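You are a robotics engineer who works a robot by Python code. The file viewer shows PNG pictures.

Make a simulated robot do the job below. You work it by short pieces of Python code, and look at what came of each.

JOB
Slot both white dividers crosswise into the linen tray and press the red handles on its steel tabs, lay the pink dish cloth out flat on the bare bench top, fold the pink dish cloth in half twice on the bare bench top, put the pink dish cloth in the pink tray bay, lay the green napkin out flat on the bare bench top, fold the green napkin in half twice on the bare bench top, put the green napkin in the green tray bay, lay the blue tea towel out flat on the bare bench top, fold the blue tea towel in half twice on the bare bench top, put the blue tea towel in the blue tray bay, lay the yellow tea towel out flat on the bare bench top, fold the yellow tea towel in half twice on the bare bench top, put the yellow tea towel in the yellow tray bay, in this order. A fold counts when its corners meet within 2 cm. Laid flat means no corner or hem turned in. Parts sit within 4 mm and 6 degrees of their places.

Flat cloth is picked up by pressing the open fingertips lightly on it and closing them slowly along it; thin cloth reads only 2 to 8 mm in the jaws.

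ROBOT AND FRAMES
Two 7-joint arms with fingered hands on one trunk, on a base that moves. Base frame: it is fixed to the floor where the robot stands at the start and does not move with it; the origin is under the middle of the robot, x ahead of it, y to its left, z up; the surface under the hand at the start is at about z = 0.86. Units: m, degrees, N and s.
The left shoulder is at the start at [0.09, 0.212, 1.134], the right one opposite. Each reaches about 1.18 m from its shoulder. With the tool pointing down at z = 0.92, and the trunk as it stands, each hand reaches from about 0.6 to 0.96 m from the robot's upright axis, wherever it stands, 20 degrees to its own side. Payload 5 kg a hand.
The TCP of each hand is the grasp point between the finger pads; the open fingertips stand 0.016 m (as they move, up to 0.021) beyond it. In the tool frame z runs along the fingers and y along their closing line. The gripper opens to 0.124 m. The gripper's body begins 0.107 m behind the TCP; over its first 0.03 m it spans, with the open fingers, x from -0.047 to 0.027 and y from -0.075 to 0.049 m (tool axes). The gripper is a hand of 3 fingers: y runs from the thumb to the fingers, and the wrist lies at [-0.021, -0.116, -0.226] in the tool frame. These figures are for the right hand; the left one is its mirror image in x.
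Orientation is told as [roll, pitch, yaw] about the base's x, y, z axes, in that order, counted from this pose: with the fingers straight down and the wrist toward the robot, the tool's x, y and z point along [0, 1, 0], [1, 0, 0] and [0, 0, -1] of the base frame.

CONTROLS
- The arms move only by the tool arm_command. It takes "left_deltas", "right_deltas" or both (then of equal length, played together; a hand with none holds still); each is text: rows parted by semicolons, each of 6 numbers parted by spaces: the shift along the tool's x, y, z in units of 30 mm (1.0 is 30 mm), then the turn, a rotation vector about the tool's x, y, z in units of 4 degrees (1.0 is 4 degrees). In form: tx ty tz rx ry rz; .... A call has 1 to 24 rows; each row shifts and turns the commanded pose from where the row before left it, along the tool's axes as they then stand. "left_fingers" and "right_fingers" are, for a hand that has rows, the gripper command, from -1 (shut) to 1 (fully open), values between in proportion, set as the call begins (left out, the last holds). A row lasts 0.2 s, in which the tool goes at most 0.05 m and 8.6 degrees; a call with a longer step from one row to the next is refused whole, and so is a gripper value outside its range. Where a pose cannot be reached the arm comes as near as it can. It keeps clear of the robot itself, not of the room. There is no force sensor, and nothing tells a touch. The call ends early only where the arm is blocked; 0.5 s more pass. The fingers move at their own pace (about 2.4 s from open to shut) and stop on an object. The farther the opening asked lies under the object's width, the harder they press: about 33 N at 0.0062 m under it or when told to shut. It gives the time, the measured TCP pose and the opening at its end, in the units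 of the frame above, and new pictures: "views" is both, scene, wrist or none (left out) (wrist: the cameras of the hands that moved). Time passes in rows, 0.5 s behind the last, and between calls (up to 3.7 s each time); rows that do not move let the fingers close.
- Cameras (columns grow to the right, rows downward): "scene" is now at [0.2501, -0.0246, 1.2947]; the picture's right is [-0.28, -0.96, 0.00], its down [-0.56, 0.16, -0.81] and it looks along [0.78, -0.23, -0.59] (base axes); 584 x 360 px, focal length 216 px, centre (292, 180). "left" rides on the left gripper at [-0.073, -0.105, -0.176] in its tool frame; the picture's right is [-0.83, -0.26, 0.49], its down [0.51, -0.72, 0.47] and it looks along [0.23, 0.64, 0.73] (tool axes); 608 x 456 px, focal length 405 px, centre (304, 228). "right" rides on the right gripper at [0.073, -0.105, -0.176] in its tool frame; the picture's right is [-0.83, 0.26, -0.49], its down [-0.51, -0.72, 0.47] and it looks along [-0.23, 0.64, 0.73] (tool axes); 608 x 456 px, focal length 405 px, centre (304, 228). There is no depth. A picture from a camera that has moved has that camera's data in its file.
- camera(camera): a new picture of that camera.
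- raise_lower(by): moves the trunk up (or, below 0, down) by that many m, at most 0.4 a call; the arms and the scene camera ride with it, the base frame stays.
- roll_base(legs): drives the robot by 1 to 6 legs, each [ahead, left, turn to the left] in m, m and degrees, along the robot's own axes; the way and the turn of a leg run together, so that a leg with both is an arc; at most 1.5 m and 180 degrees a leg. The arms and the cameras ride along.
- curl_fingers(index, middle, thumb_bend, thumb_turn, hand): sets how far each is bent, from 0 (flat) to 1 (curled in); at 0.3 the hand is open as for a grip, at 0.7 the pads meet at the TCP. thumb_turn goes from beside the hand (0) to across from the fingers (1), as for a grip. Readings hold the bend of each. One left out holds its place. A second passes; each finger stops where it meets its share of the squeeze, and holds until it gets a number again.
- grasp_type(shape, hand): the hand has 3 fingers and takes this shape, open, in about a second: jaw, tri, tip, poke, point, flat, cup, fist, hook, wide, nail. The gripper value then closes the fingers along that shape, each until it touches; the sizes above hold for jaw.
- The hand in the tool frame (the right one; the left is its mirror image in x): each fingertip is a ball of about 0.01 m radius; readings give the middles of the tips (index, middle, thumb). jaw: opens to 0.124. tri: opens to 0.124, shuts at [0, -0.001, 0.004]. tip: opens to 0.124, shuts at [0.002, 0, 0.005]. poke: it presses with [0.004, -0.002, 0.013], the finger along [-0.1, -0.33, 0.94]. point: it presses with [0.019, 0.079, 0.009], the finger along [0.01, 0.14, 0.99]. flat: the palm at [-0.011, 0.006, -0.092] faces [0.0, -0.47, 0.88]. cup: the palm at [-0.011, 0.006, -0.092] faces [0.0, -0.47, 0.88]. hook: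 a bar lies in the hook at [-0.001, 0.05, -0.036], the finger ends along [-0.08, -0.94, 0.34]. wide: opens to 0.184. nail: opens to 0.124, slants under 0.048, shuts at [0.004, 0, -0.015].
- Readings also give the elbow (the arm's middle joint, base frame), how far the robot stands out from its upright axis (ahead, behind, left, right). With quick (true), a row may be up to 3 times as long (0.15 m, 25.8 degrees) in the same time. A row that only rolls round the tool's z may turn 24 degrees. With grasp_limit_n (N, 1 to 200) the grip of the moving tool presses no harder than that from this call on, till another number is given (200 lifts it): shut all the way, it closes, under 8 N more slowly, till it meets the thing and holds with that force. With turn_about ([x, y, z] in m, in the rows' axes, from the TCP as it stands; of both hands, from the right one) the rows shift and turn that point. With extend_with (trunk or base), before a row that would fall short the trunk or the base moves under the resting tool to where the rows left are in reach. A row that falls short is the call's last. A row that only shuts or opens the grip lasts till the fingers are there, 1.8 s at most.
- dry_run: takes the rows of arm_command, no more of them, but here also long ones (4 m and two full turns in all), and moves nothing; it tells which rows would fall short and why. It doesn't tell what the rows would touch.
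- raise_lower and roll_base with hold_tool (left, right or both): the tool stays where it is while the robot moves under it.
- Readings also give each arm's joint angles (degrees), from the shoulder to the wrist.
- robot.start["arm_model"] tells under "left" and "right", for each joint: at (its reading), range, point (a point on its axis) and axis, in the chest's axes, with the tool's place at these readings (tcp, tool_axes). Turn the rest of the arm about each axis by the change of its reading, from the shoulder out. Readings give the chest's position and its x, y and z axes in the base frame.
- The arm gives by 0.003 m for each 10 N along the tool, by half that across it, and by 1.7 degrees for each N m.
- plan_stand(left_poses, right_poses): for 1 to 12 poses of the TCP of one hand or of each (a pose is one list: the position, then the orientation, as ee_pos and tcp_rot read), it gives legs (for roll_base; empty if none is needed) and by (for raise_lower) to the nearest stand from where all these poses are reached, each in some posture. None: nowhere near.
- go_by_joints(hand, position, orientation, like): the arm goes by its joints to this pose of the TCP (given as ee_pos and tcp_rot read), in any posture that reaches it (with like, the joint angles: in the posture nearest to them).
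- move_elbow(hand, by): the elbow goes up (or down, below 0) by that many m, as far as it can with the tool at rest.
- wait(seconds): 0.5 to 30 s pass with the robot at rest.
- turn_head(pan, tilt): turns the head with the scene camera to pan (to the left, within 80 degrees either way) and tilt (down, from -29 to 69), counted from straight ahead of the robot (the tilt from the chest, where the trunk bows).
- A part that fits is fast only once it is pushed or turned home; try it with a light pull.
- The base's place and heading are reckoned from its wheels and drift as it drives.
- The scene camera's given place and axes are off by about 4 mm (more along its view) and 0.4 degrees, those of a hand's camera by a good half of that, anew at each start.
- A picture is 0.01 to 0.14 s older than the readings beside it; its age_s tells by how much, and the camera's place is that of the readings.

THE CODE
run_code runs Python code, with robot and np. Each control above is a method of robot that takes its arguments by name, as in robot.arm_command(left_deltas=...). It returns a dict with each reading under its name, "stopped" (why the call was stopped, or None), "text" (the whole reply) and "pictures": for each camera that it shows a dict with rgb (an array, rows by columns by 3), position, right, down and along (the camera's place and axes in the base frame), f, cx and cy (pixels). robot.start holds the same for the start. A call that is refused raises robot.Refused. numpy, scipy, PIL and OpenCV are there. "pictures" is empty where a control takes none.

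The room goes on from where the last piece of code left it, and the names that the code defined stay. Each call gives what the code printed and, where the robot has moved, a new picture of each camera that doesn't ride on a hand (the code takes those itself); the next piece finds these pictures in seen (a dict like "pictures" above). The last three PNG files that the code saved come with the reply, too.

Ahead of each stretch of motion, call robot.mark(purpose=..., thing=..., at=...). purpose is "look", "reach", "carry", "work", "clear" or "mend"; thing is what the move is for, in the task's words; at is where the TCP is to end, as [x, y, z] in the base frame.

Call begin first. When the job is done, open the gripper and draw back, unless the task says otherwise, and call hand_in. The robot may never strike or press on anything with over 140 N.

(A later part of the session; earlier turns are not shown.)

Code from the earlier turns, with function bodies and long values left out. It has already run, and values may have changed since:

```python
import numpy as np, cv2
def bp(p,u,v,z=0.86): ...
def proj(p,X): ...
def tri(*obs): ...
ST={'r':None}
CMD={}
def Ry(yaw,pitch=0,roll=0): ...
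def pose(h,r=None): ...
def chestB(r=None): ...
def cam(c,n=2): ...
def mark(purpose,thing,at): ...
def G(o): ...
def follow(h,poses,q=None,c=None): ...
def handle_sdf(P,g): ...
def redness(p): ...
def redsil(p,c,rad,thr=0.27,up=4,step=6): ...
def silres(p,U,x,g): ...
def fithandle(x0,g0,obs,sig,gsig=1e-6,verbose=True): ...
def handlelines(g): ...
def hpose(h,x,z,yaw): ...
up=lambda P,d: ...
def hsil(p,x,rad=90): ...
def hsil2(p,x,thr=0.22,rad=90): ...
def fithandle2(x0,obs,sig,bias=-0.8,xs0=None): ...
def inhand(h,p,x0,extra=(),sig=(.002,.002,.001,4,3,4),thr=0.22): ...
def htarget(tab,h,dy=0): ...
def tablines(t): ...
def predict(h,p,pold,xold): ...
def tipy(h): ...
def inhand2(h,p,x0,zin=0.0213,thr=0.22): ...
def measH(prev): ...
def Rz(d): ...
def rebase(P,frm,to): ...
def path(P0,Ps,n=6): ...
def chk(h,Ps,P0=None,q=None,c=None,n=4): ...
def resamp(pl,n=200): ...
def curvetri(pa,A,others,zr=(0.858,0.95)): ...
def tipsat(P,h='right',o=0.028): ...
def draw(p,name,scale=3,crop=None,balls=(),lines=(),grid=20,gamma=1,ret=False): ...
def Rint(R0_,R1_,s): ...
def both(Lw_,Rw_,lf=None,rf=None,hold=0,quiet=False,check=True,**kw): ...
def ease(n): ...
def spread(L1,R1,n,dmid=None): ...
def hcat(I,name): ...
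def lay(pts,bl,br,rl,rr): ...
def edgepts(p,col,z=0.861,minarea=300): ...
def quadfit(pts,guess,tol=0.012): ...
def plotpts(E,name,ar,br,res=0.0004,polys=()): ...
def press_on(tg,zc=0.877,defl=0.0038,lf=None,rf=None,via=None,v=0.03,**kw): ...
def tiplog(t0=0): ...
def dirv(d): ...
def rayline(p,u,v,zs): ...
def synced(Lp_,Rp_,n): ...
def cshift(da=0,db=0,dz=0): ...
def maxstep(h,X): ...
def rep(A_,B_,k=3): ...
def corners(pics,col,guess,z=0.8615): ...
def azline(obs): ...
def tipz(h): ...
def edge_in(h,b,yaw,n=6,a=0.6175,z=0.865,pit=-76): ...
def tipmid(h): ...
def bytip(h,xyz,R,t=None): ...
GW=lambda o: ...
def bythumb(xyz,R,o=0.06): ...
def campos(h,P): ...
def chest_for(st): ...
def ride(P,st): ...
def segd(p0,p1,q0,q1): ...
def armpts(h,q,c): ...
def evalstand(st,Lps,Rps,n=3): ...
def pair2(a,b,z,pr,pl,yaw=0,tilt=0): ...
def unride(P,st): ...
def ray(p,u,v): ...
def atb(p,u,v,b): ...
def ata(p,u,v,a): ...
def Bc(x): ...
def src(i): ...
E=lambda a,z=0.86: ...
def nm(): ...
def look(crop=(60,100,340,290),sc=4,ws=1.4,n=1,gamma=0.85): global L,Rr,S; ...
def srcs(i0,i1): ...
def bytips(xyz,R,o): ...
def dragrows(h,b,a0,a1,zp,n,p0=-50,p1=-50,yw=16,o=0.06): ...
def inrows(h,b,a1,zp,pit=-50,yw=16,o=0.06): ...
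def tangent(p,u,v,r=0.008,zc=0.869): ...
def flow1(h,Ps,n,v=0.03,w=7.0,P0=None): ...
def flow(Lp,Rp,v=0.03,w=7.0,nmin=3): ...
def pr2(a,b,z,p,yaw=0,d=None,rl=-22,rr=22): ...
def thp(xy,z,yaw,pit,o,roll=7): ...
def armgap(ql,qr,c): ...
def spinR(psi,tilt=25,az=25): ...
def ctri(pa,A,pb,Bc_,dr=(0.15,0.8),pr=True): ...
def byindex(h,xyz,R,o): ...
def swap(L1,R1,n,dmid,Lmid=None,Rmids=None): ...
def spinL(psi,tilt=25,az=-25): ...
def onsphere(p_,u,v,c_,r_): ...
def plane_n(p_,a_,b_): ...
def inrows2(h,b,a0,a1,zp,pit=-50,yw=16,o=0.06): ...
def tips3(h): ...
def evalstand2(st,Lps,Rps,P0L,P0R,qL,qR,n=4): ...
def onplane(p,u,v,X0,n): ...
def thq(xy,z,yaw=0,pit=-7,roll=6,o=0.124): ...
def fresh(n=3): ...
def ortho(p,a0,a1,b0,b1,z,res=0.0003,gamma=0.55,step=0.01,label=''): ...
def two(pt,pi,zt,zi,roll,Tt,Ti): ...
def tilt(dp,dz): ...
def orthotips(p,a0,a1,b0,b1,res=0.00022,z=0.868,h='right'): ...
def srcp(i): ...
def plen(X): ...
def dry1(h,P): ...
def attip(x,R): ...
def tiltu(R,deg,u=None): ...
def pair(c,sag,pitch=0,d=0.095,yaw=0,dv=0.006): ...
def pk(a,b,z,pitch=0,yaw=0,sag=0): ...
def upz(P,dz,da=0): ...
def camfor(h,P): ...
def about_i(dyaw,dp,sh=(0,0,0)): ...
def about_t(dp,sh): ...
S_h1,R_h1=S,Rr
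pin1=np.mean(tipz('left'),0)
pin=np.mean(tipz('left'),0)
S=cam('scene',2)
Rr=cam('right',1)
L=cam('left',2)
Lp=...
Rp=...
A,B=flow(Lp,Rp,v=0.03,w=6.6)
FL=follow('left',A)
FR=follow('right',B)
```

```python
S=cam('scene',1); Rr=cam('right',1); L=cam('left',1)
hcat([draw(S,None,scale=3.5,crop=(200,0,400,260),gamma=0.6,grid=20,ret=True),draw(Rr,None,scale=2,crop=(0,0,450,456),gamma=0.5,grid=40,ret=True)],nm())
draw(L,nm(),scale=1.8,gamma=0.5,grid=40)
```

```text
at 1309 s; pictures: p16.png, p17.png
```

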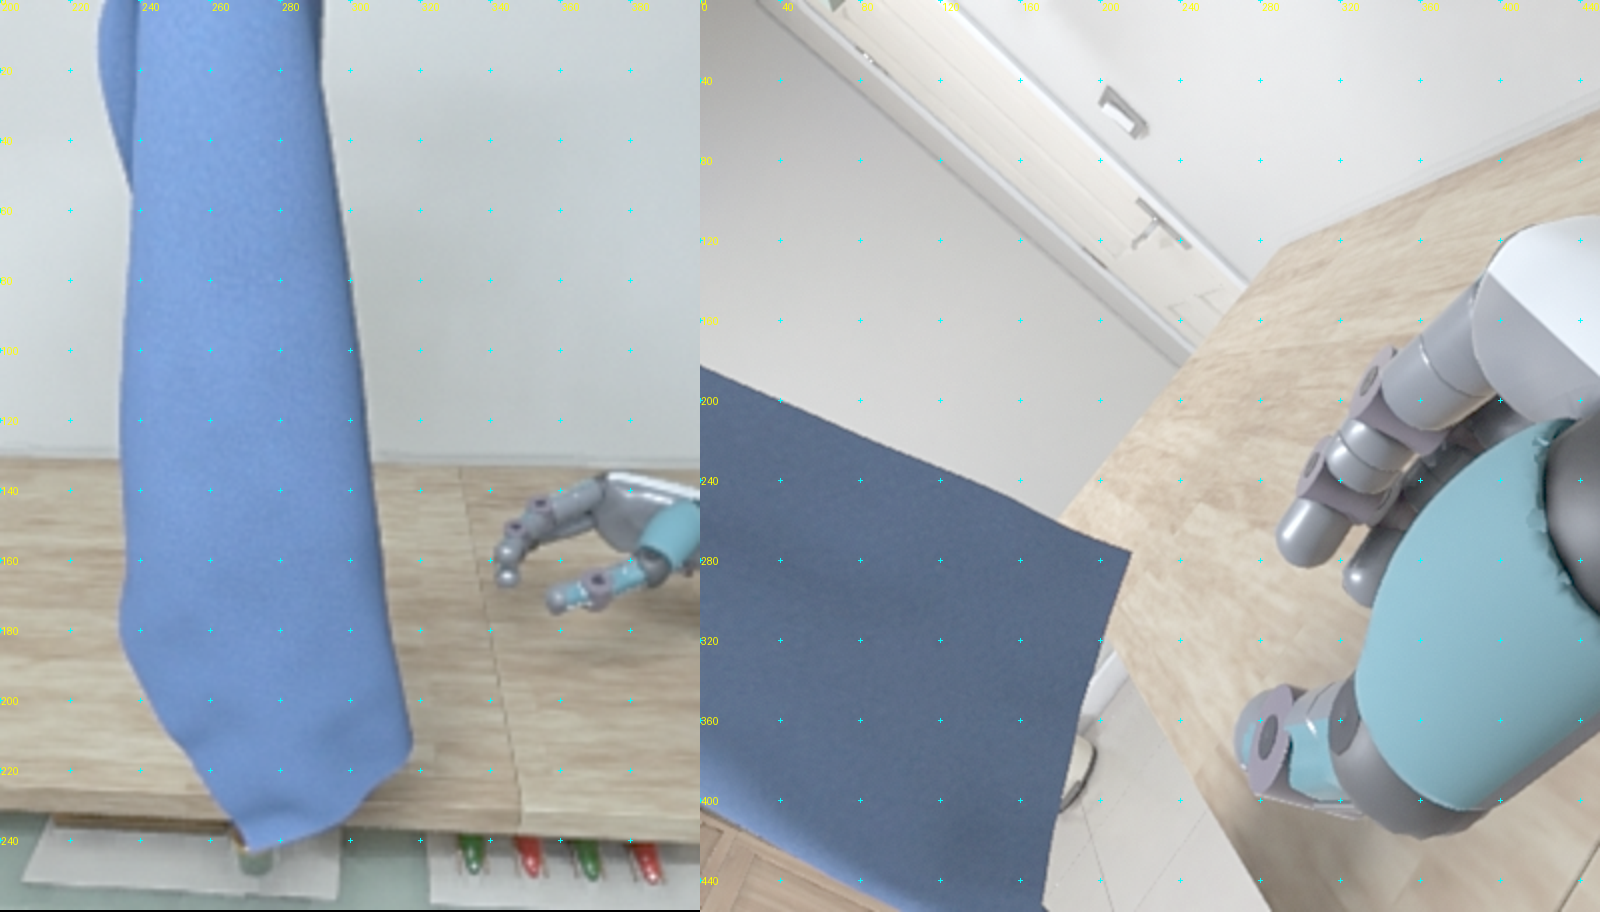

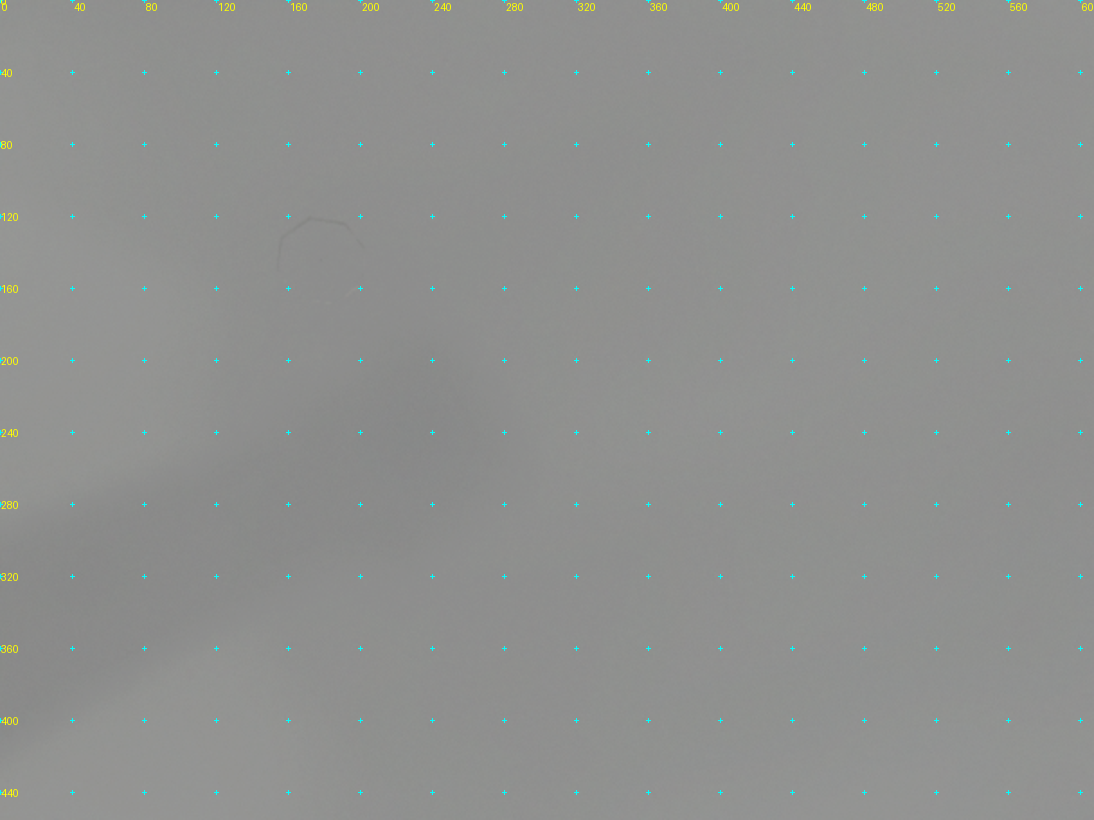

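```python
Ra=Rr; pin=np.mean(tipz('left'),0); d=ray(Ra,215.3,276); print(np.round(pin,3),np.round(Ra['position'],3),np.round(d,3))
for t in np.arange(0.26,0.47,0.03):
    X=Ra['position']+t*d; print(round(t,2),np.round(X,3),round(float(np.linalg.norm(X-pin)),3),np.round(proj(S,X)))
_,B=flow(None,[(np.array([0.742,0.385,0.992]),Ry(50,-2,78)),(np.array([0.728,0.435,0.990]),Ry(66,-2,78))],v=0.02,w=5); rep(None,B,10)
mark('reach','blue tea towel',[0.63,0.49,0.99])
r=both(None,B,hold=1)
S=cam('scene',1); Rr=cam('right',1); Rb=Rr
hcat([draw(S,None,scale=3.5,crop=(200,0,400,260),gamma=0.6,grid=20,ret=True),draw(Rr,None,scale=2,crop=(0,0,450,456),gamma=0.5,grid=20,ret=True,lines=[[Ra['position']+t*d for t in (0.28,0.44)]])],nm())
```

```text
[0.6   0.486 1.385] [0.732 0.124 1.101] [-0.052  0.962 -0.268]
0.26 [0.719 0.374 1.031] 0.39 [332. 155.]
0.29 [0.717 0.403 1.023] 0.389 [320. 158.]
0.32 [0.716 0.432 1.015] 0.391 [308. 160.]
0.35 [0.714 0.461 1.007] 0.396 [297. 163.]
0.38 [0.712 0.49  0.999] 0.402 [286. 165.]
0.41 [0.711 0.519 0.991] 0.411 [275. 168.]
0.44 [0.709 0.548 0.983] 0.421 [264. 170.]
right step (np.float64(0.018), np.float64(4.5)) [[87, 45, -47, 87, 137, -62, 9], [97, 24, -54, 64, 139, -89, 1]] e 0.0002
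t 1311.1 stopped: None base [-0.01    0.4161  0.7   ] chest z 1.1468
  left [0.6006 0.4897 1.3897] [   5.7   -9.1 -149.8] open 0.0 elb [0.46 0.82 1.34] q [ 151   27  -76   68  159 -115  -76] err [ 0.6 -0.3 -0.3]
  right [0.7288 0.4342 0.9915] [78.1 -1.8 66. ] open 0.0339 elb [0.49 0.05 0.96] q [ 97  24 -53  64 138 -90   2] err [ 0.8 -0.8  1.5]
at 1311 s; pictures: scene, p18.png
```

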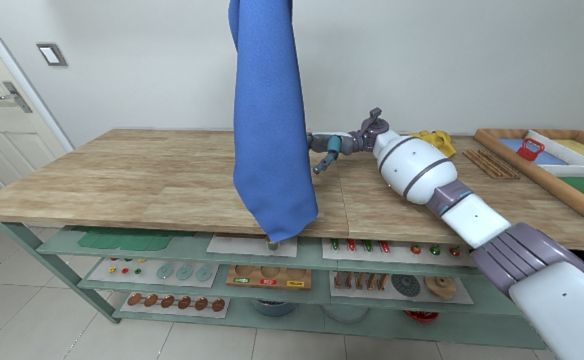

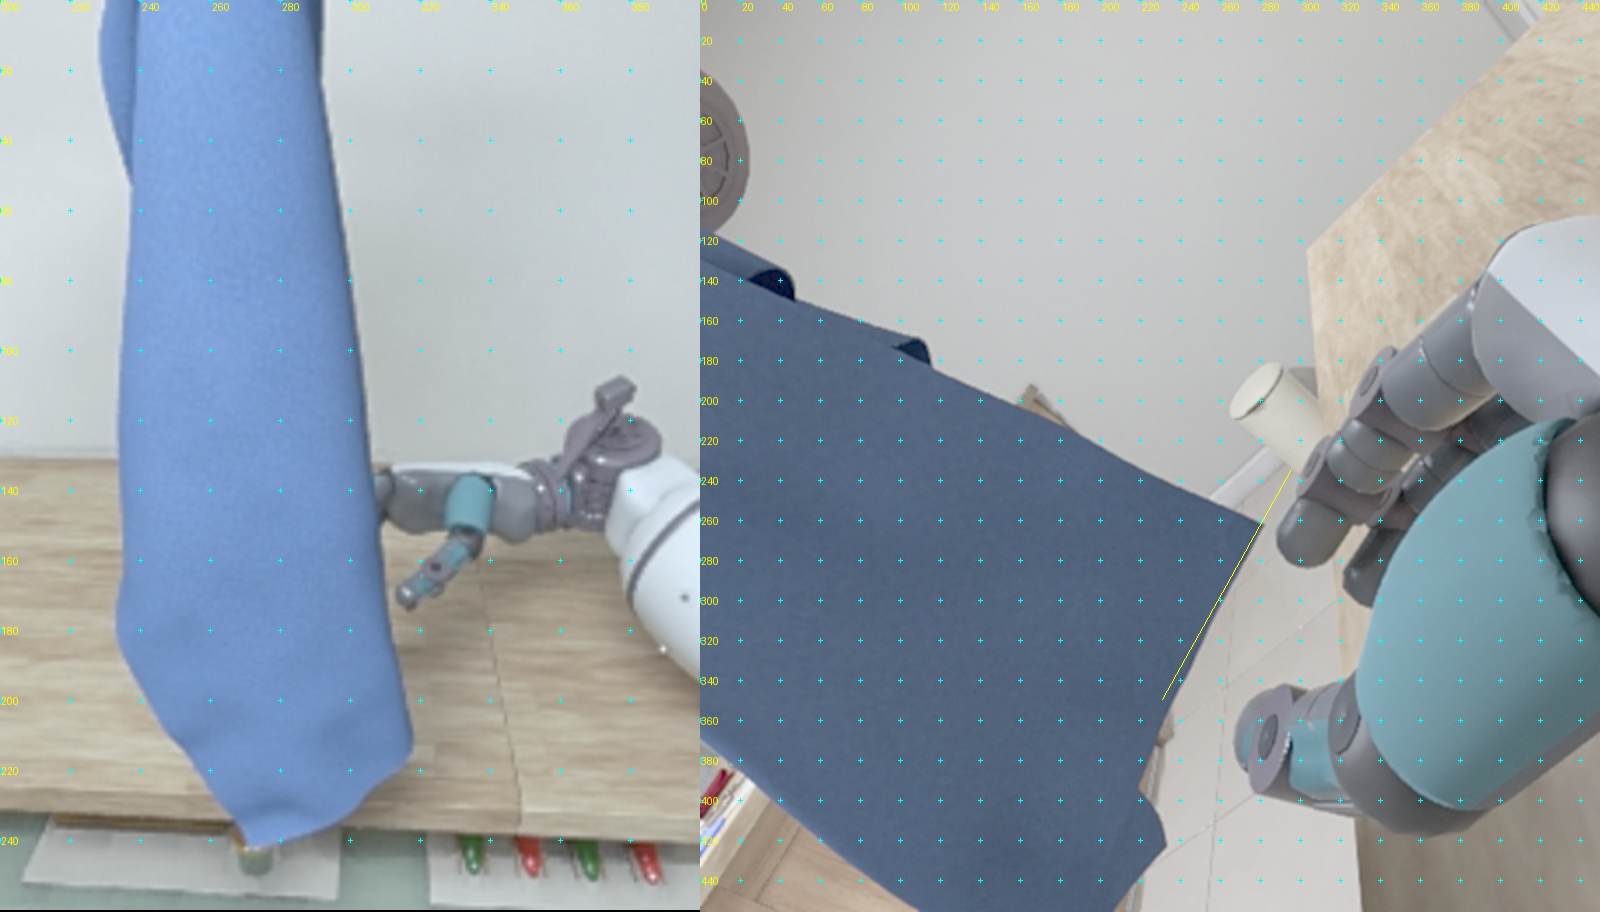

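```python
Rr=cam('right',1)
C0,e=tri((Ra,215.3,276),(Rb,282,262)); print(np.round(C0,4),e,np.linalg.norm(C0-pin))
def plane_n(p_,a_,b_): n_=np.cross(ray(p_,*a_),ray(p_,*b_)); return n_/np.linalg.norm(n_)
Nu=[plane_n(Ra,(215.3,276),(130,238)),plane_n(Rb,(282,262),(200,222))]
du=np.cross(*Nu); du/=np.linalg.norm(du); du*=np.sign(du[2]); print('up hem',np.round(du,2),'to pinch',np.round((pin-C0)/np.linalg.norm(pin-C0),2))
for p_,a_,b_ in ((Ra,(215.3,276),(198,335)),(Rb,(282,262),(253,312))):
    for u_ in (du,(pin-C0)/np.linalg.norm(pin-C0)):
        db=np.cross(plane_n(p_,a_,b_),u_); db/=np.linalg.norm(db); db*=-np.sign(db[0]); print('bottom hem',np.round(db,2),'corner points to',round(float(np.degrees(np.arctan2(-db[1],-db[0]))),1))
print(np.round(tips3('right'),3))
draw(Rr,nm(),scale=3,crop=(140,170,400,456),gamma=0.5,grid=20,balls=[np.r_[C0,0.002]])
```

```text
[0.7125 0.491  0.9982] [array([0.5, 0.2]), array([-0.7, -0.4])] 0.40314861203118285
up hem [-0.2  -0.08  0.98] to pinch [-0.28 -0.01  0.96]
bottom hem [-0.81 -0.54 -0.21] corner points to 33.8
bottom hem [-0.86 -0.44 -0.26] corner points to 26.8
bottom hem [-0.92 -0.34 -0.21] corner points to 20.5
bottom hem [-0.95 -0.14 -0.28] corner points to 8.6
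[[0.733 0.462 1.   ]
 [0.738 0.461 0.976]
 [0.713 0.41  0.989]]
at 1311 s; pictures: p19.png
```

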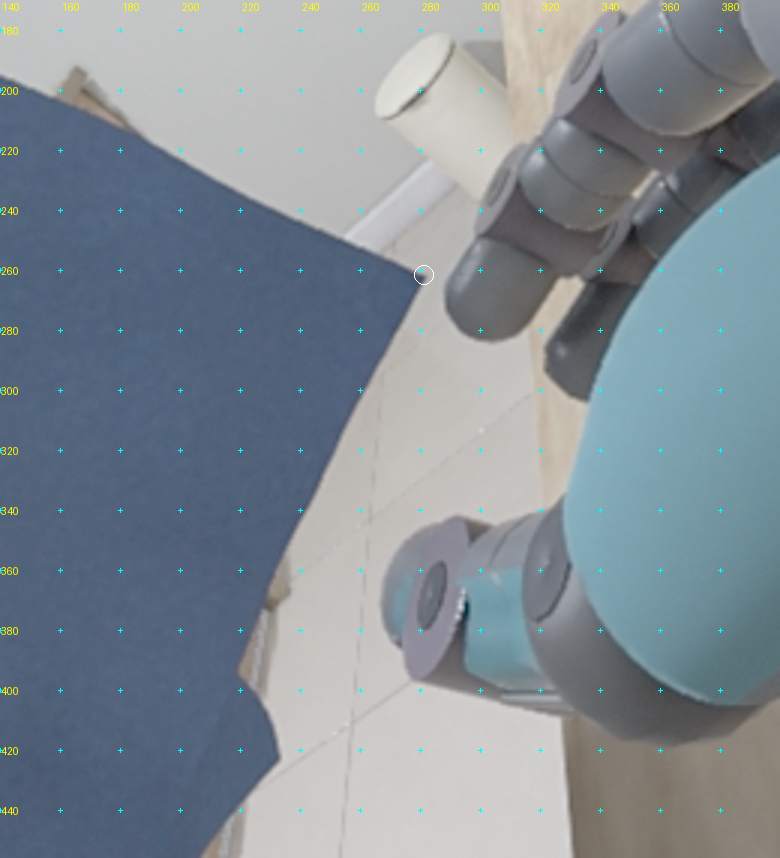

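```python
best=None
for yw in (95,90,85,80):
    Ps=[(np.array([0.744,0.474,1.003]),Ry(66+(yw-66)*0.55,-2,77)),(np.array([0.722,0.488,1.009]),Ry(yw-2,-2,76)),(np.array([0.694,0.484,1.010]),Ry(yw,-2,76))]
    _,B=flow(None,Ps,v=0.016,w=5); F_=follow('right',B); print(yw,len(B),round(max(x[1] for x in F_),4),np.round(F_[-1][0]))
    if best is None and max(x[1] for x in F_)<0.001 and F_[-1][0][3]>12: best=B
print([np.round(tipsat(P,'right',0.034)[0][:2],3).tolist() for P in best])
mark('reach','blue tea towel',best[-1][0])
r=both(None,best,hold=1)
Rr=cam('right',1); S=cam('scene',1); print(np.round(tips3('right'),3))
hcat([draw(S,None,scale=3,crop=(200,0,400,260),gamma=0.6,grid=20,ret=True),draw(Rr,None,scale=3,crop=(140,170,400,456),gamma=0.5,grid=20,balls=[np.r_[C0,0.002]],ret=True)],nm())
```

```text
95 10 0.0002 [ 111.   10.  -74.   47.  151. -112.  -13.]
90 9 0.0001 [ 104.   11.  -57.   52.  139. -110.   -4.]
85 9 0.0001 [ 102.   14.  -56.   56.  139. -104.   -2.]
80 9 0.0002 [101.  16. -55.  61. 138. -99.  -0.]
[[0.736, 0.468], [0.74, 0.477], [0.743, 0.487], [0.743, 0.496], [0.738, 0.505], [0.728, 0.511], [0.715, 0.514], [0.703, 0.514], [0.693, 0.512], [0.685, 0.51]]
t 1313.6 stopped: None base [-0.01    0.4161  0.7   ] chest z 1.1445
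  left [0.6008 0.4898 1.3896] [   5.7   -9.2 -149.8] open 0.0 elb [0.46 0.82 1.35] q [ 151   27  -76   68  159 -115  -75] err [ 0.8 -0.2 -0.4]
  right [0.6929 0.4833 1.0093] [75.8 -2.  94.9] open 0.0339 elb [0.54 0.16 1.03] q [ 110   10  -71   47  149 -112  -11] err [-1.1 -0.7 -0.7]
[[0.683 0.51  1.018]
 [0.689 0.511 0.994]
 [0.691 0.454 1.006]]
at 1314 s; pictures: scene, p20.png
```

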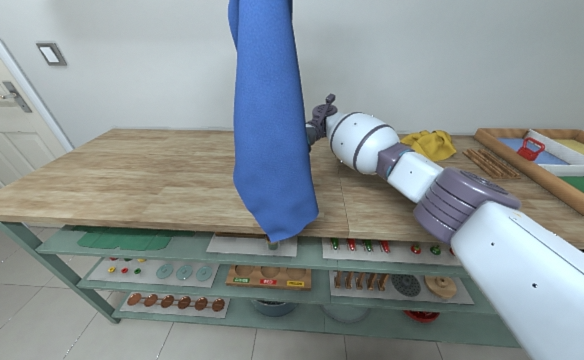

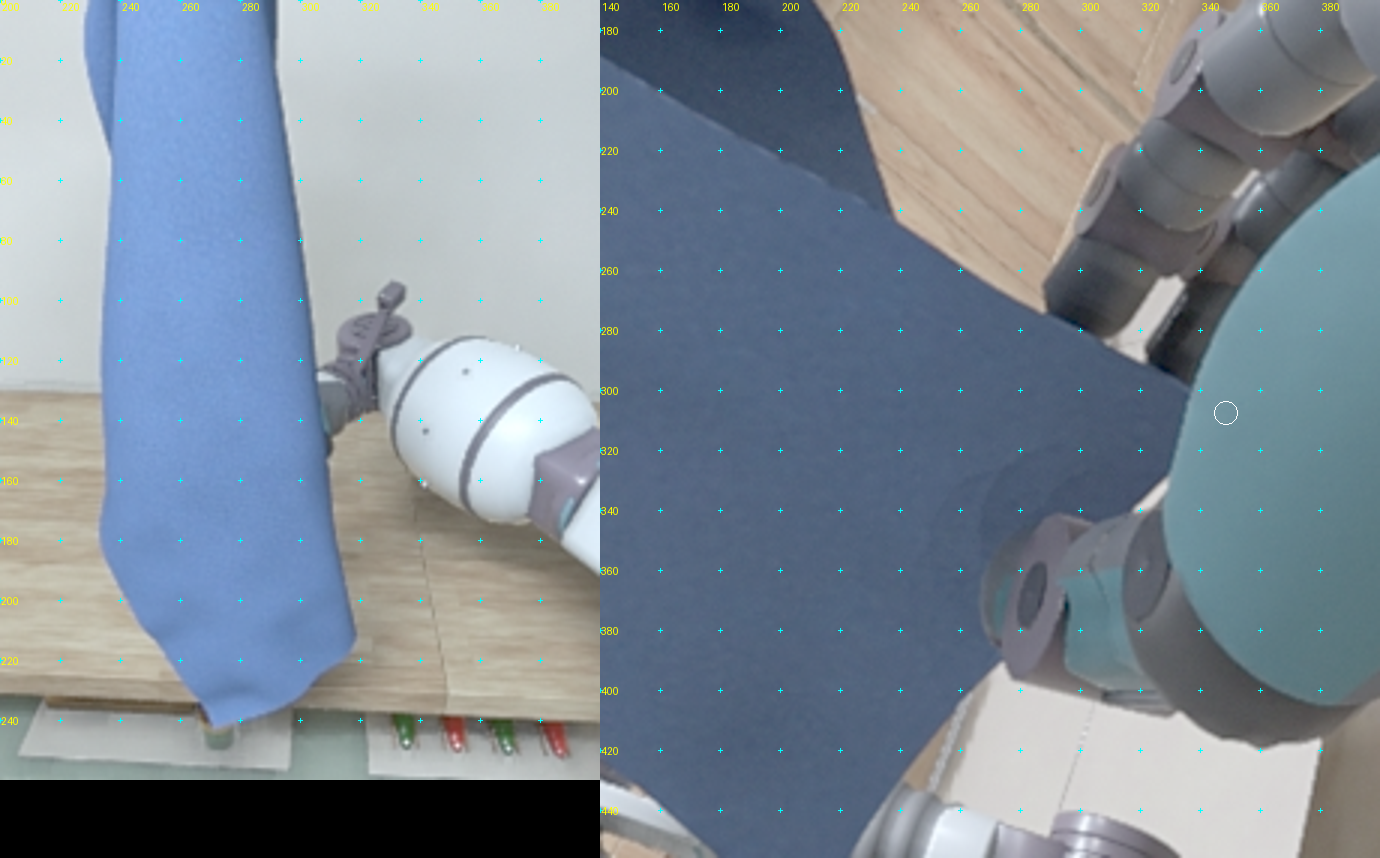

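```python
p,Rq=CMD['right']
r=both(None,[(p+np.array([0.002,-0.001,0])*s,Rq) for s in (0.6,1,1,1,1,1,1)],rf=-1,grasp_limit_n=12,quiet=True)
d0=np.linalg.norm(np.mean(tipz('left'),0)-np.mean(tipz('right'),0)); print(d0,np.linalg.norm(CMD['left'][0]-CMD['right'][0]),ST['r']['right_bend'])
Rc=cam('right',1)
Yb=np.array([0,1.,0])
def tiltb(R,deg): return Ry(0,deg,0)@Ry(0,0,0).T@R
L1=(np.array([0.65,0.716,1.19]),tiltb(Ry(-84,0,0),-8)); R1=(np.array([0.65,0.332,1.19]),Ry(10,5,3))
A,B=spread(L1,R1,23,dmid=0.010); rep(A,B,7)
FL=follow('left',A); FR=follow('right',B)
print('armgap',round(min(armgap(x[0],y[0],chestB()) for x,y in zip(FL,FR)),3),min(round(float(np.linalg.norm(campos('left',x)-campos('right',y))),3) for x,y in zip(A,B)))
mark('work','blue tea towel',R1[0])
r=both(A,B,hold=1,grasp_limit_n=12)
look(crop=(0,40,340,300),sc=4,n=1,gamma=0.7)
```

```text
0.39050950479256363 0.3920012755081288 [0.68, 0.71, 0.7, 1.0]
left step (np.float64(0.018), np.float64(3.6)) [[152, 28, -76, 69, 158, -114, -75], [152, 41, -79, 78, 152, -107, -68], [152, 56, -84, 89, 141, -94, -59], [150, 64, -89, 98, 129, -82, -48], [150, 65, -89, 99, 128, -80, -47]] e 0.0002
right step (np.float64(0.014), np.float64(5.8)) [[110, 12, -71, 49, 148, -110, -11], [116, 32, -73, 76, 135, -89, 2], [133, 47, -79, 101, 111, -77, 32], [148, 47, -83, 112, 92, -86, 58], [149, 46, -83, 113, 90, -87, 60]] e 0.0002
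armgap 0.378 0.434
t 1321.6 stopped: None base [-0.0099  0.4161  0.7   ] chest z 1.1464
  left [0.6502 0.7151 1.1909] [  7.9  -1.  -84.2] open 0.0 elb [0.29 1.05 1.23] q [146  65 -84  99 126 -82 -46] err [ 0.2 -0.9  0.9]
  right [0.6502 0.3334 1.1901] [3.1 4.7 9.9] open 0.0 elb [ 0.4  -0.11  1.29] q [149  46 -83 113  90 -87  61] err [0.2 1.4 0.1]
at 1322 s; pictures: scene, p21.png, p22.png
```

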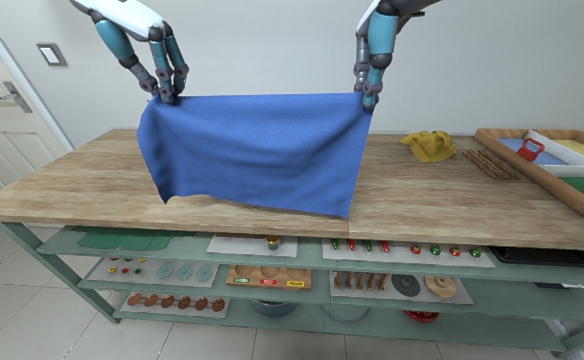

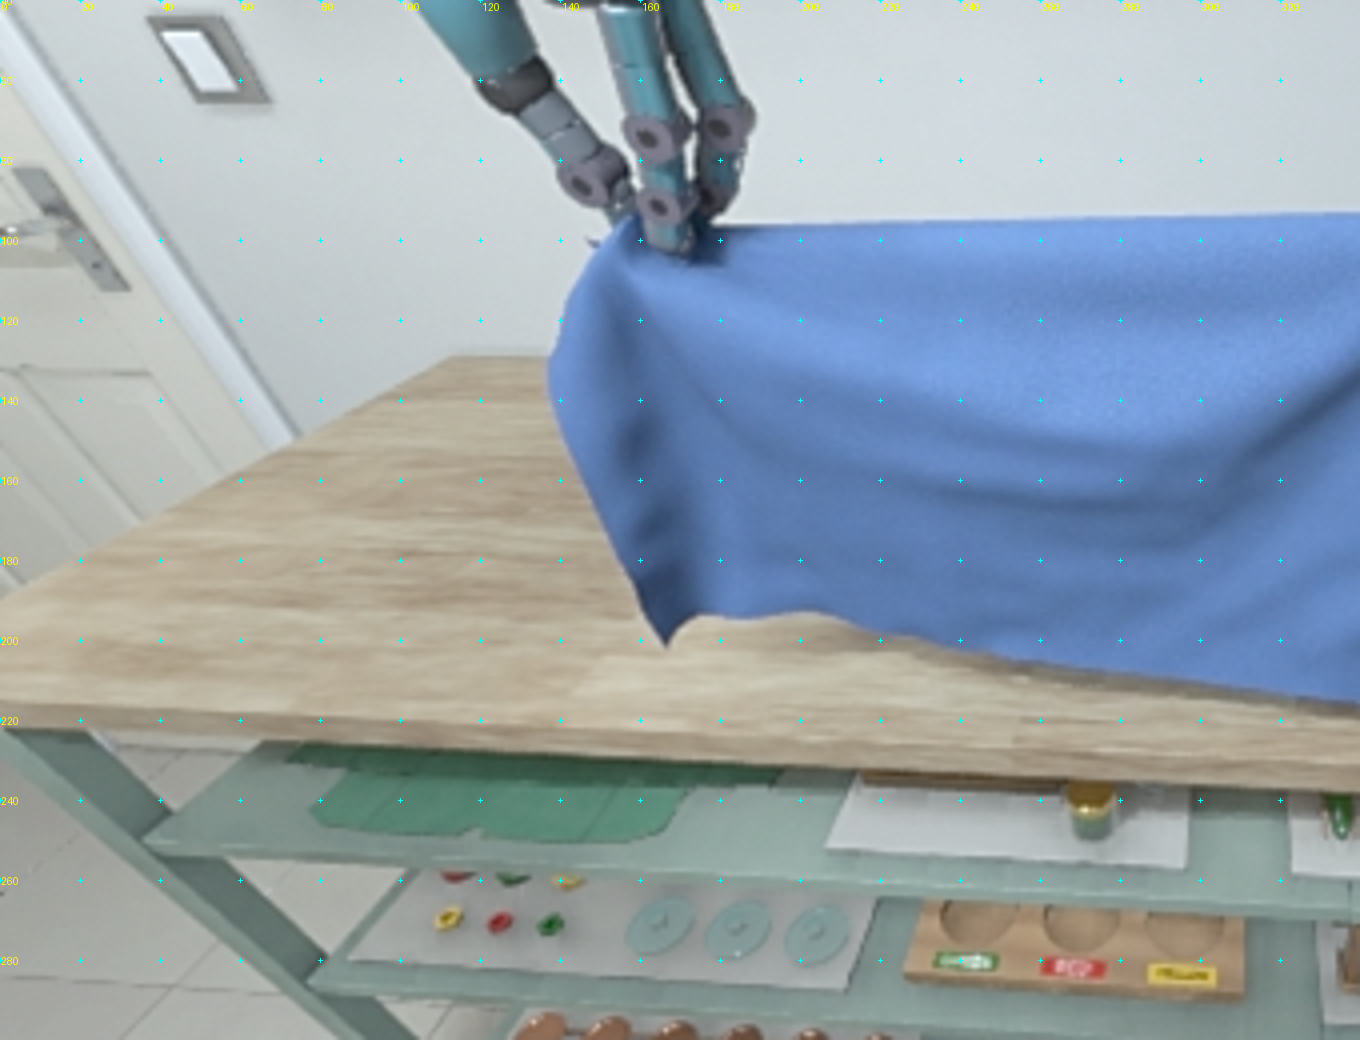

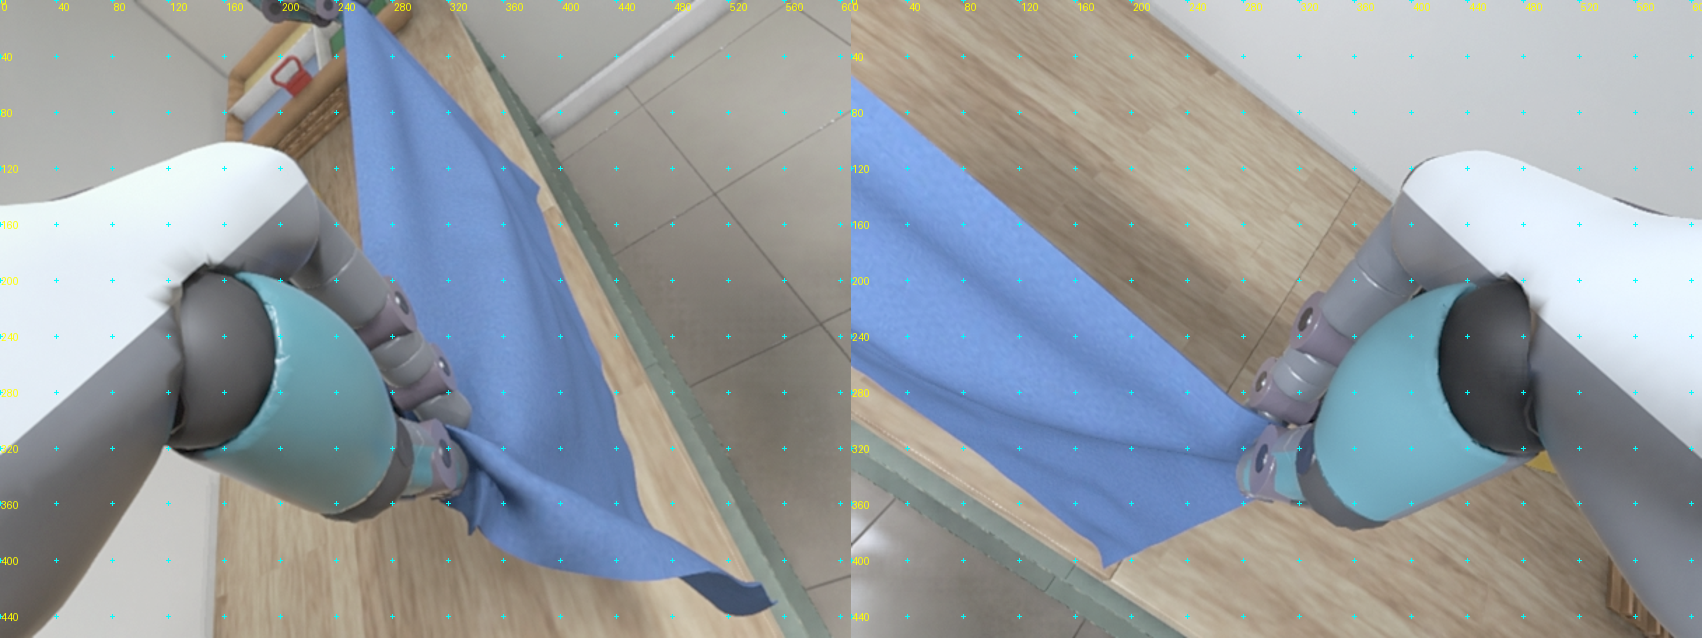

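```python
print('l2',tri((S,166.3,202),(L,553,429)),'l3',tri((S,348,219),(Rr,181,405)))
mark('work','blue tea towel',[0.927,0.332,0.893])
pr=[(0.622,1.185),(0.600,1.125),(0.660,1.046),(0.770,0.968),(0.867,0.917),(0.927,0.893)]
pl=[(0.624,1.185),(0.606,1.122),(0.668,1.043),(0.776,0.966),(0.870,0.915),(0.927,0.891)]
pit=[5,8,12,17,20,20]; tl=[-8,-8,-6,-3,0,0]; yl=[-90,-97,-102,-102,-98,-94]
Lp=[(np.array([a,0.718,z]),tiltb(Ry(y_,0,0),t_)) for (a,z),t_,y_ in zip(pl,tl,yl)]; Rp=[(np.array([a,0.332,z]),Ry(10,p,3)) for (a,z),p in zip(pr,pit)]
A,B=synced(Lp,Rp,24); rep(A,B,6)
r=both(A,B)
look(crop=(140,120,400,260),sc=5.5,n=2,gamma=0.7)
```

```text
l2 (array([0.5975, 0.7676, 0.9544]), [array([-0.6,  0.4]), array([-2.1, -0.8])]) l3 (array([0.6247, 0.3304, 0.9062]), [array([-0.8, -0.1]), array([1.2, 1.3])])
left step (np.float64(0.026), np.float64(3.0)) [[145, 65, -83, 100, 127, -83, -48], [138, 68, -86, 105, 128, -82, -61], [130, 56, -89, 86, 127, -82, -74], [125, 41, -91, 57, 128, -85, -84], [123, 28, -91, 32, 128, -89, -91]] e 0.0002
right step (np.float64(0.027), np.float64(1.0)) [[149, 47, -83, 115, 90, -87, 62], [144, 49, -87, 122, 87, -84, 66], [135, 42, -92, 105, 84, -78, 56], [129, 32, -94, 80, 85, -75, 41], [126, 24, -93, 61, 87, -73, 30]] e 0.0002
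t 1327.6 stopped: None base [-0.0099  0.4161  0.7   ] chest z 1.1449
  left [0.9268 0.7158 0.8909] [ -0.3   0.  -94.1] open 0.0 elb [0.51 0.82 1.13] q [123  27 -90  32 127 -90 -91] err [-0.2 -2.2 -0.1]
  right [0.9267 0.3342 0.8939] [ 3.2 19.8 10. ] open 0.0 elb [0.53 0.05 1.15] q [126  24 -93  62  87 -73  31] err [-0.3  2.2  0.9]
at 1328 s; pictures: scene, p23.png, p24.png
```

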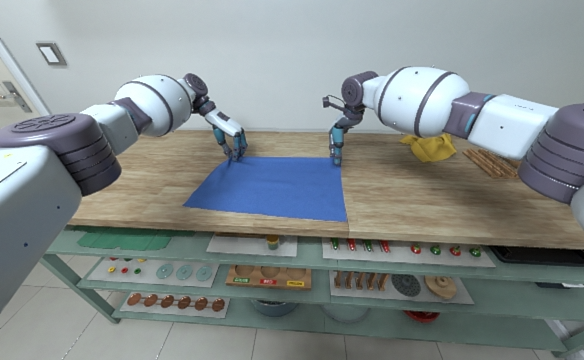

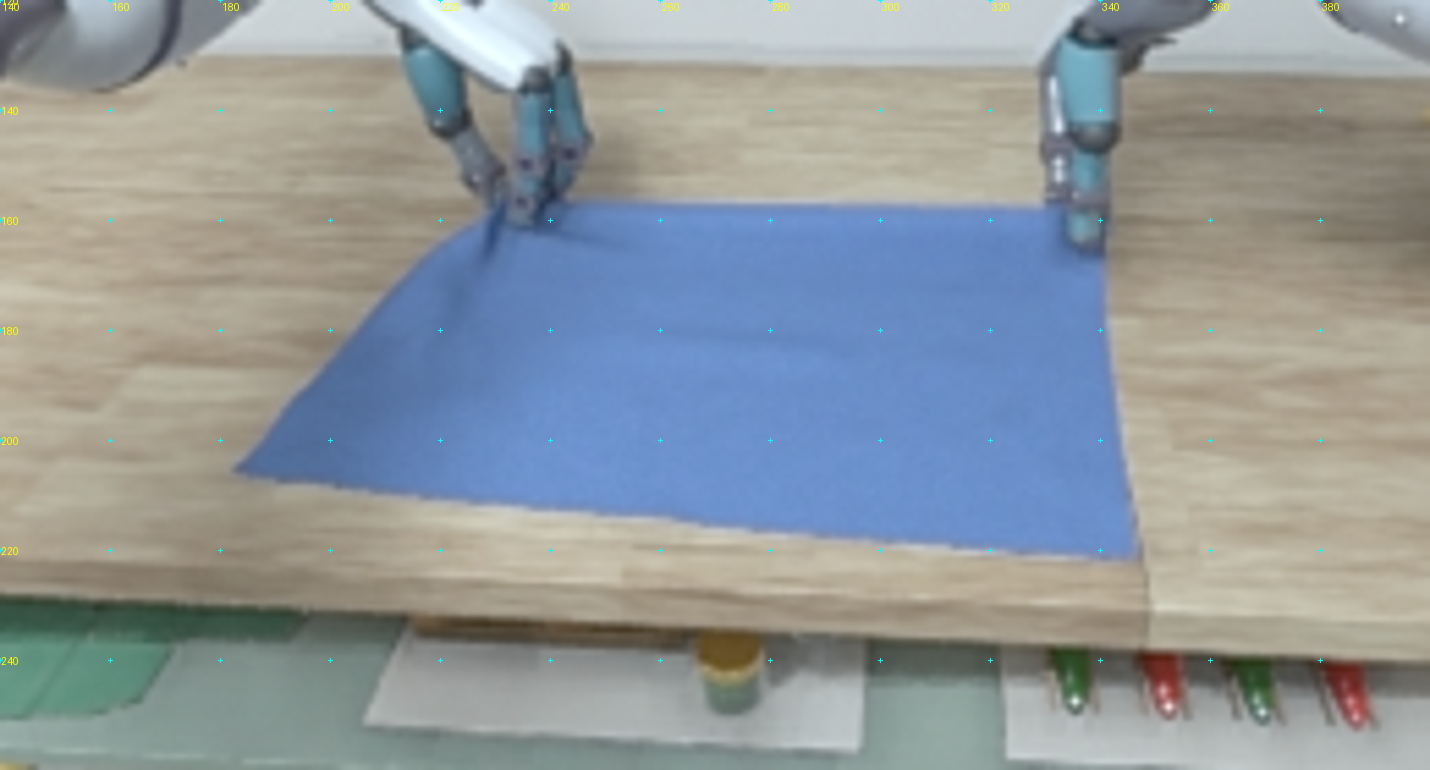

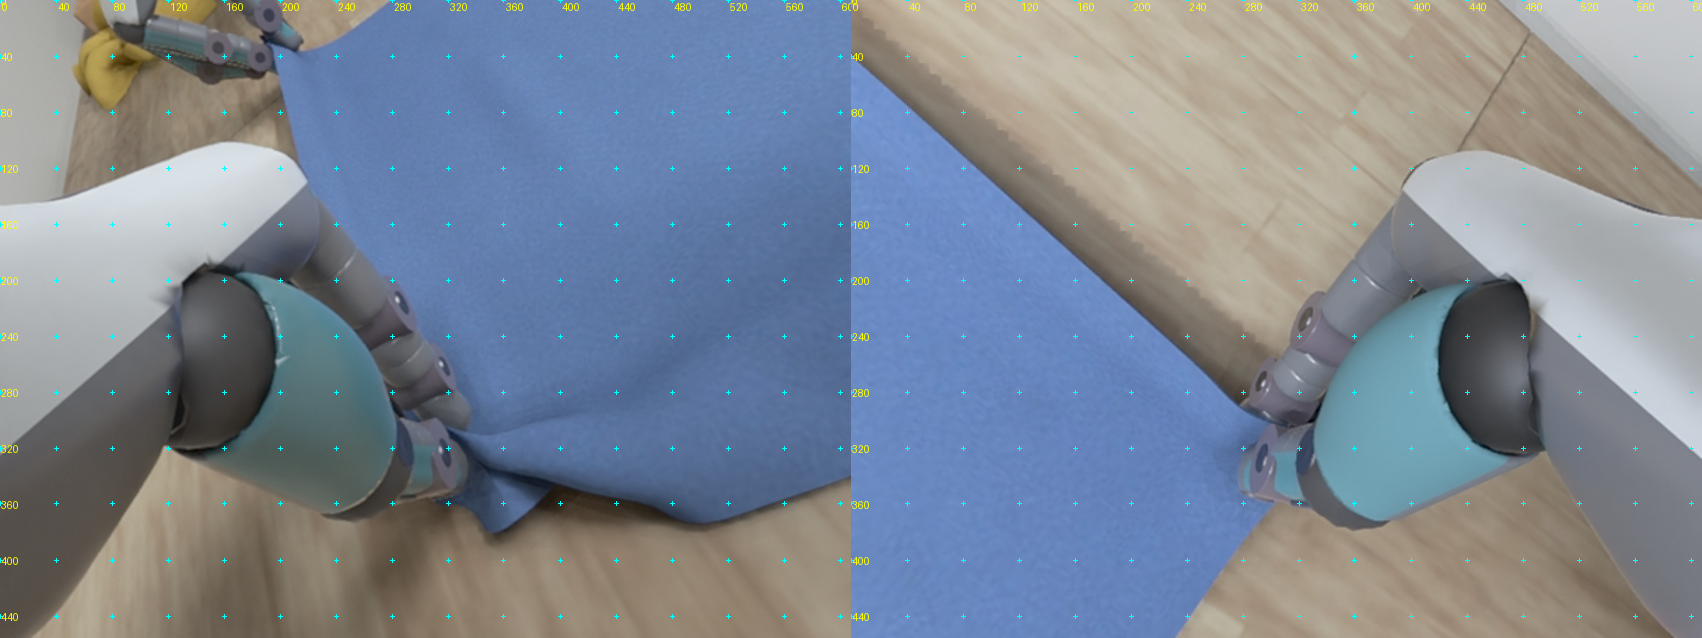

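```python
Rq=tiltb(Ry(-96,-0.5,0),0); p0=np.array([0.928,0.716,0.874])
print(np.round(proj(L,np.array([0.927,0.727,0.862]))),np.round(bp(L,354,380,0.866),3),np.round(bp(L,315,358,0.868),3))
mark('work','blue tea towel',[0.93,0.745,0.874])
r=both([(p0+[0,-0.001,0.011],Rq),(p0+[0,-0.002,0.004],Rq),(p0+[0,-0.002,0],Rq),(p0+[0,-0.002,0],Rq)],None,quiet=True)
print(np.round(tips3('left'),4).tolist(),np.round((pose('left')[0]-CMD['left'][0])*1000,1))
La=cam('left',1)
r=both([(p0+[0.1*db,db,0],Rq) for db in (0.002,0.008,0.015,0.021,0.026,0.028,0.028)],None,lf=GW(0.054),quiet=True)
print(np.round(tips3('left'),4).tolist(),np.round((pose('left')[0]-CMD['left'][0])*1000,1),ST['r']['left_opening'])
L=cam('left',3); S=cam('scene',3)
hcat([draw(La,None,scale=3,crop=(260,230,560,456),gamma=0.55,grid=20,ret=True),draw(L,None,scale=3,crop=(260,230,560,456),gamma=0.55,grid=20,ret=True)],nm())
draw(S,nm(),scale=11,crop=(170,135,280,220),gamma=0.7,grid=10)
```

```text
[338. 348.] [0.925 0.748 0.866] [0.939 0.728 0.868]
[[0.9177, 0.7063, 0.8728], [0.941, 0.7031, 0.872], [0.9287, 0.7233, 0.8732]] [-1.4 -0.7  4.3]
[[0.9183, 0.7134, 0.8711], [0.9422, 0.7049, 0.8709], [0.9332, 0.7676, 0.8728]] [-0.1 -1.   1.2] 0.0452
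at 1331 s; pictures: scene, p25.png, p26.png
```

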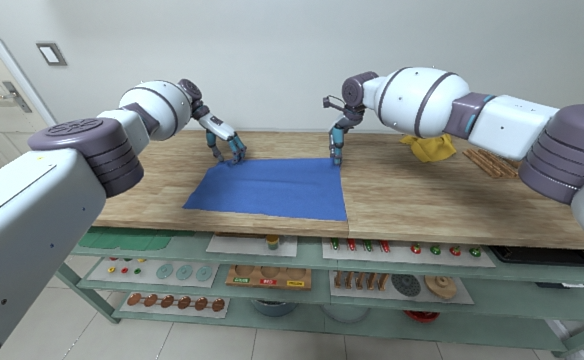

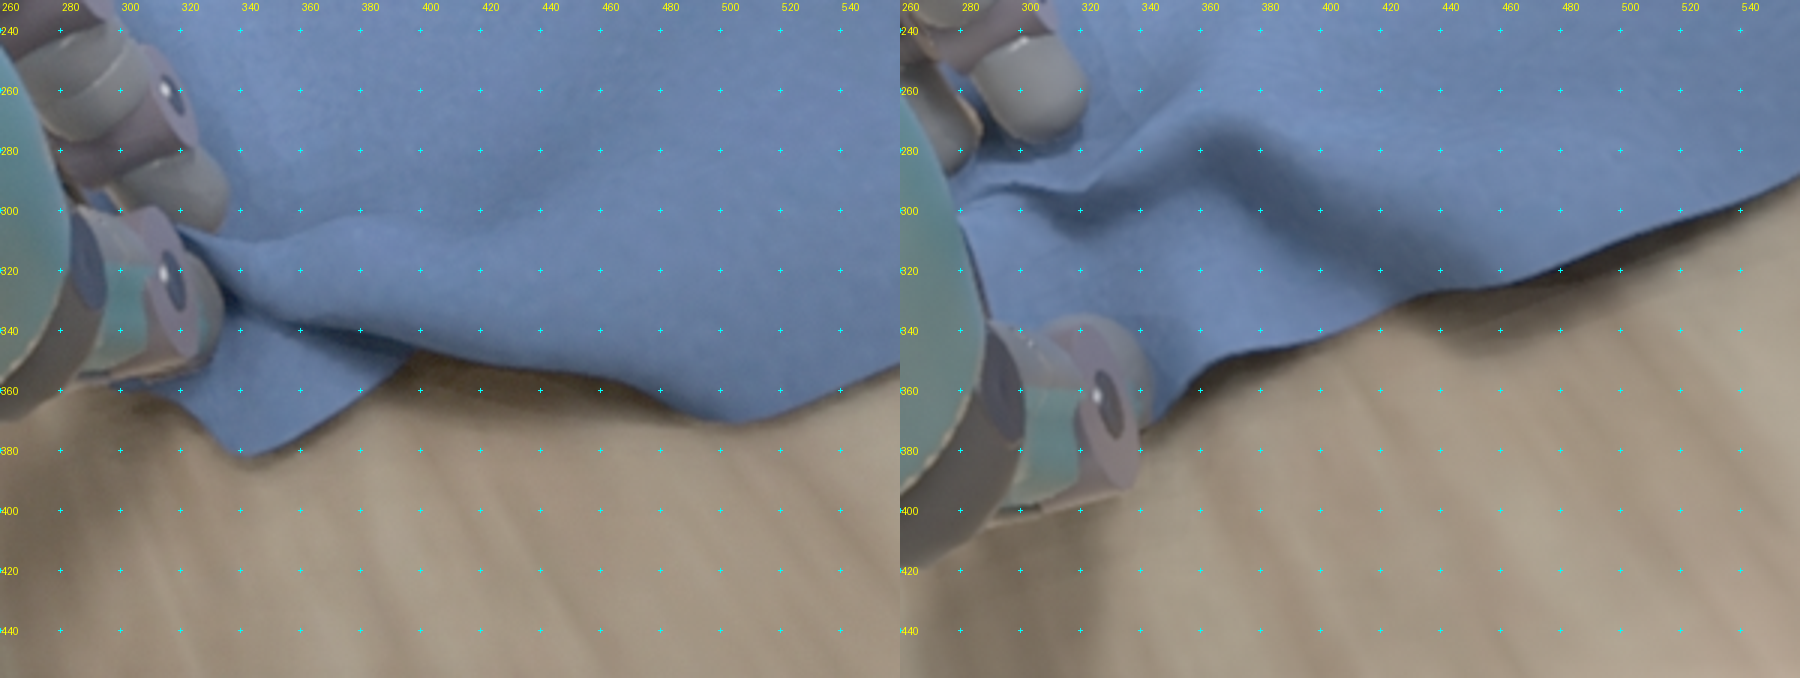

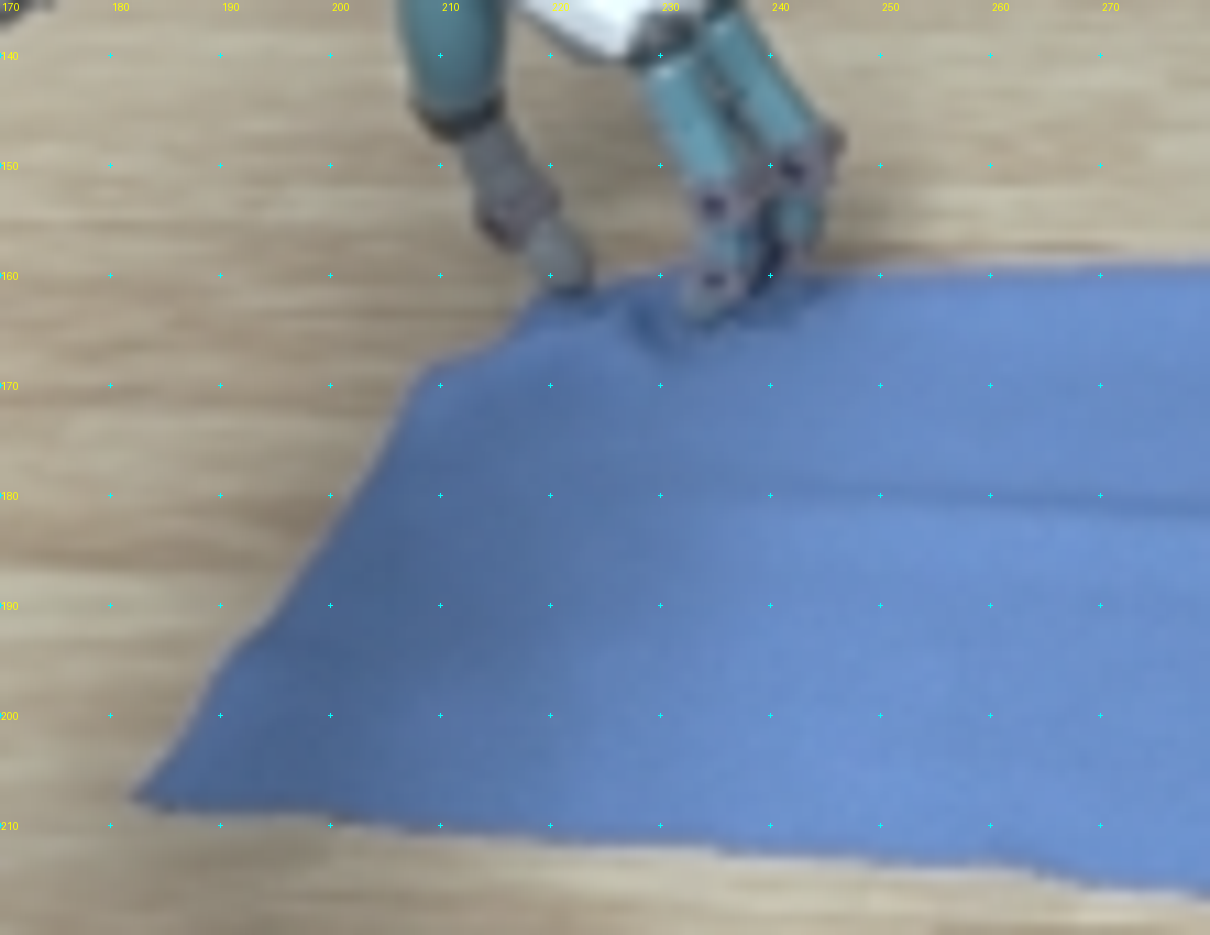

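```python
p,R=CMD['left']; Tt=np.array(ST['r']['left_fingertips'][2]); th=p+R@Tt
def about_t(pit,sh):
    R2=Ry(-96,pit,0); return (th+np.array(sh)-R2@Tt,R2)
A=[about_t(-3,[0,0,-0.0005]),about_t(-6,[0,0,-0.001]),about_t(-7,[0.002,0.003,-0.001]),about_t(-7,[0.006,0.010,-0.001]),about_t(-7,[0.010,0.016,-0.001]),about_t(-7,[0.012,0.019,-0.001])]
mark('work','blue tea towel',A[-1][0])
r=both(A,None,quiet=True); print(np.round(tips3('left'),4).tolist(),np.round((pose('left')[0]-CMD['left'][0])*1000,1))
La=cam('left',1)
p,R=CMD['left']
A=[(p+[0,0,0.006],R),(p+[0.002,0.001,0.018],R),(p+[0.008,0.005,0.032],Ry(-92,-9,0)),(p+[0.014,0.010,0.040],Ry(-88,-10,0))]
mark('clear','blue tea towel',A[-1][0])
r=both(A,None,quiet=True)
L=cam('left',5); S=cam('scene',3)
hcat([draw(La,None,scale=3,crop=(260,230,560,456),gamma=0.55,grid=20,ret=True),draw(L,None,scale=3,crop=(260,230,560,456),gamma=0.55,grid=20,ret=True)],nm())
hcat([draw(S,None,scale=9,crop=(170,135,280,220),gamma=0.7,grid=10,ret=True),ortho(L,0.85,0.98,0.70,0.82,0.862,res=0.00017)],nm())
```

```text
DRY: left hand would fall short: row 3, 4, 5 (row 3: the arm is stretched; short by 0.003 m and 1.0 degrees; the last pose is in reach with the trunk moved by -0.15 m; with extend_with the robot looks for a place from which the rows are in reach)
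left fingertips at the last pose, as now bent (base frame): [[1.089, 0.467, 0.876], [1.11, 0.454, 0.876], [1.117, 0.516, 0.871]]
[[0.9183, 0.7134, 0.8711], [0.9422, 0.7049, 0.8709], [0.9332, 0.7676, 0.8728]] [-0.1 -1.   1.2]
DRY: left hand would fall short: row 3, 4 (row 3: the arm is stretched; short by 0.011 m and 7.0 degrees; the last pose is in reach with the trunk moved by -0.05 m; with extend_with the robot looks for a place from which the rows are in reach)
left fingertips at the last pose, as now bent (base frame): [[1.092, 0.455, 0.916], [1.115, 0.445, 0.916], [1.113, 0.507, 0.908]]
at 1331 s; pictures: scene, p27.png, p28.png
```

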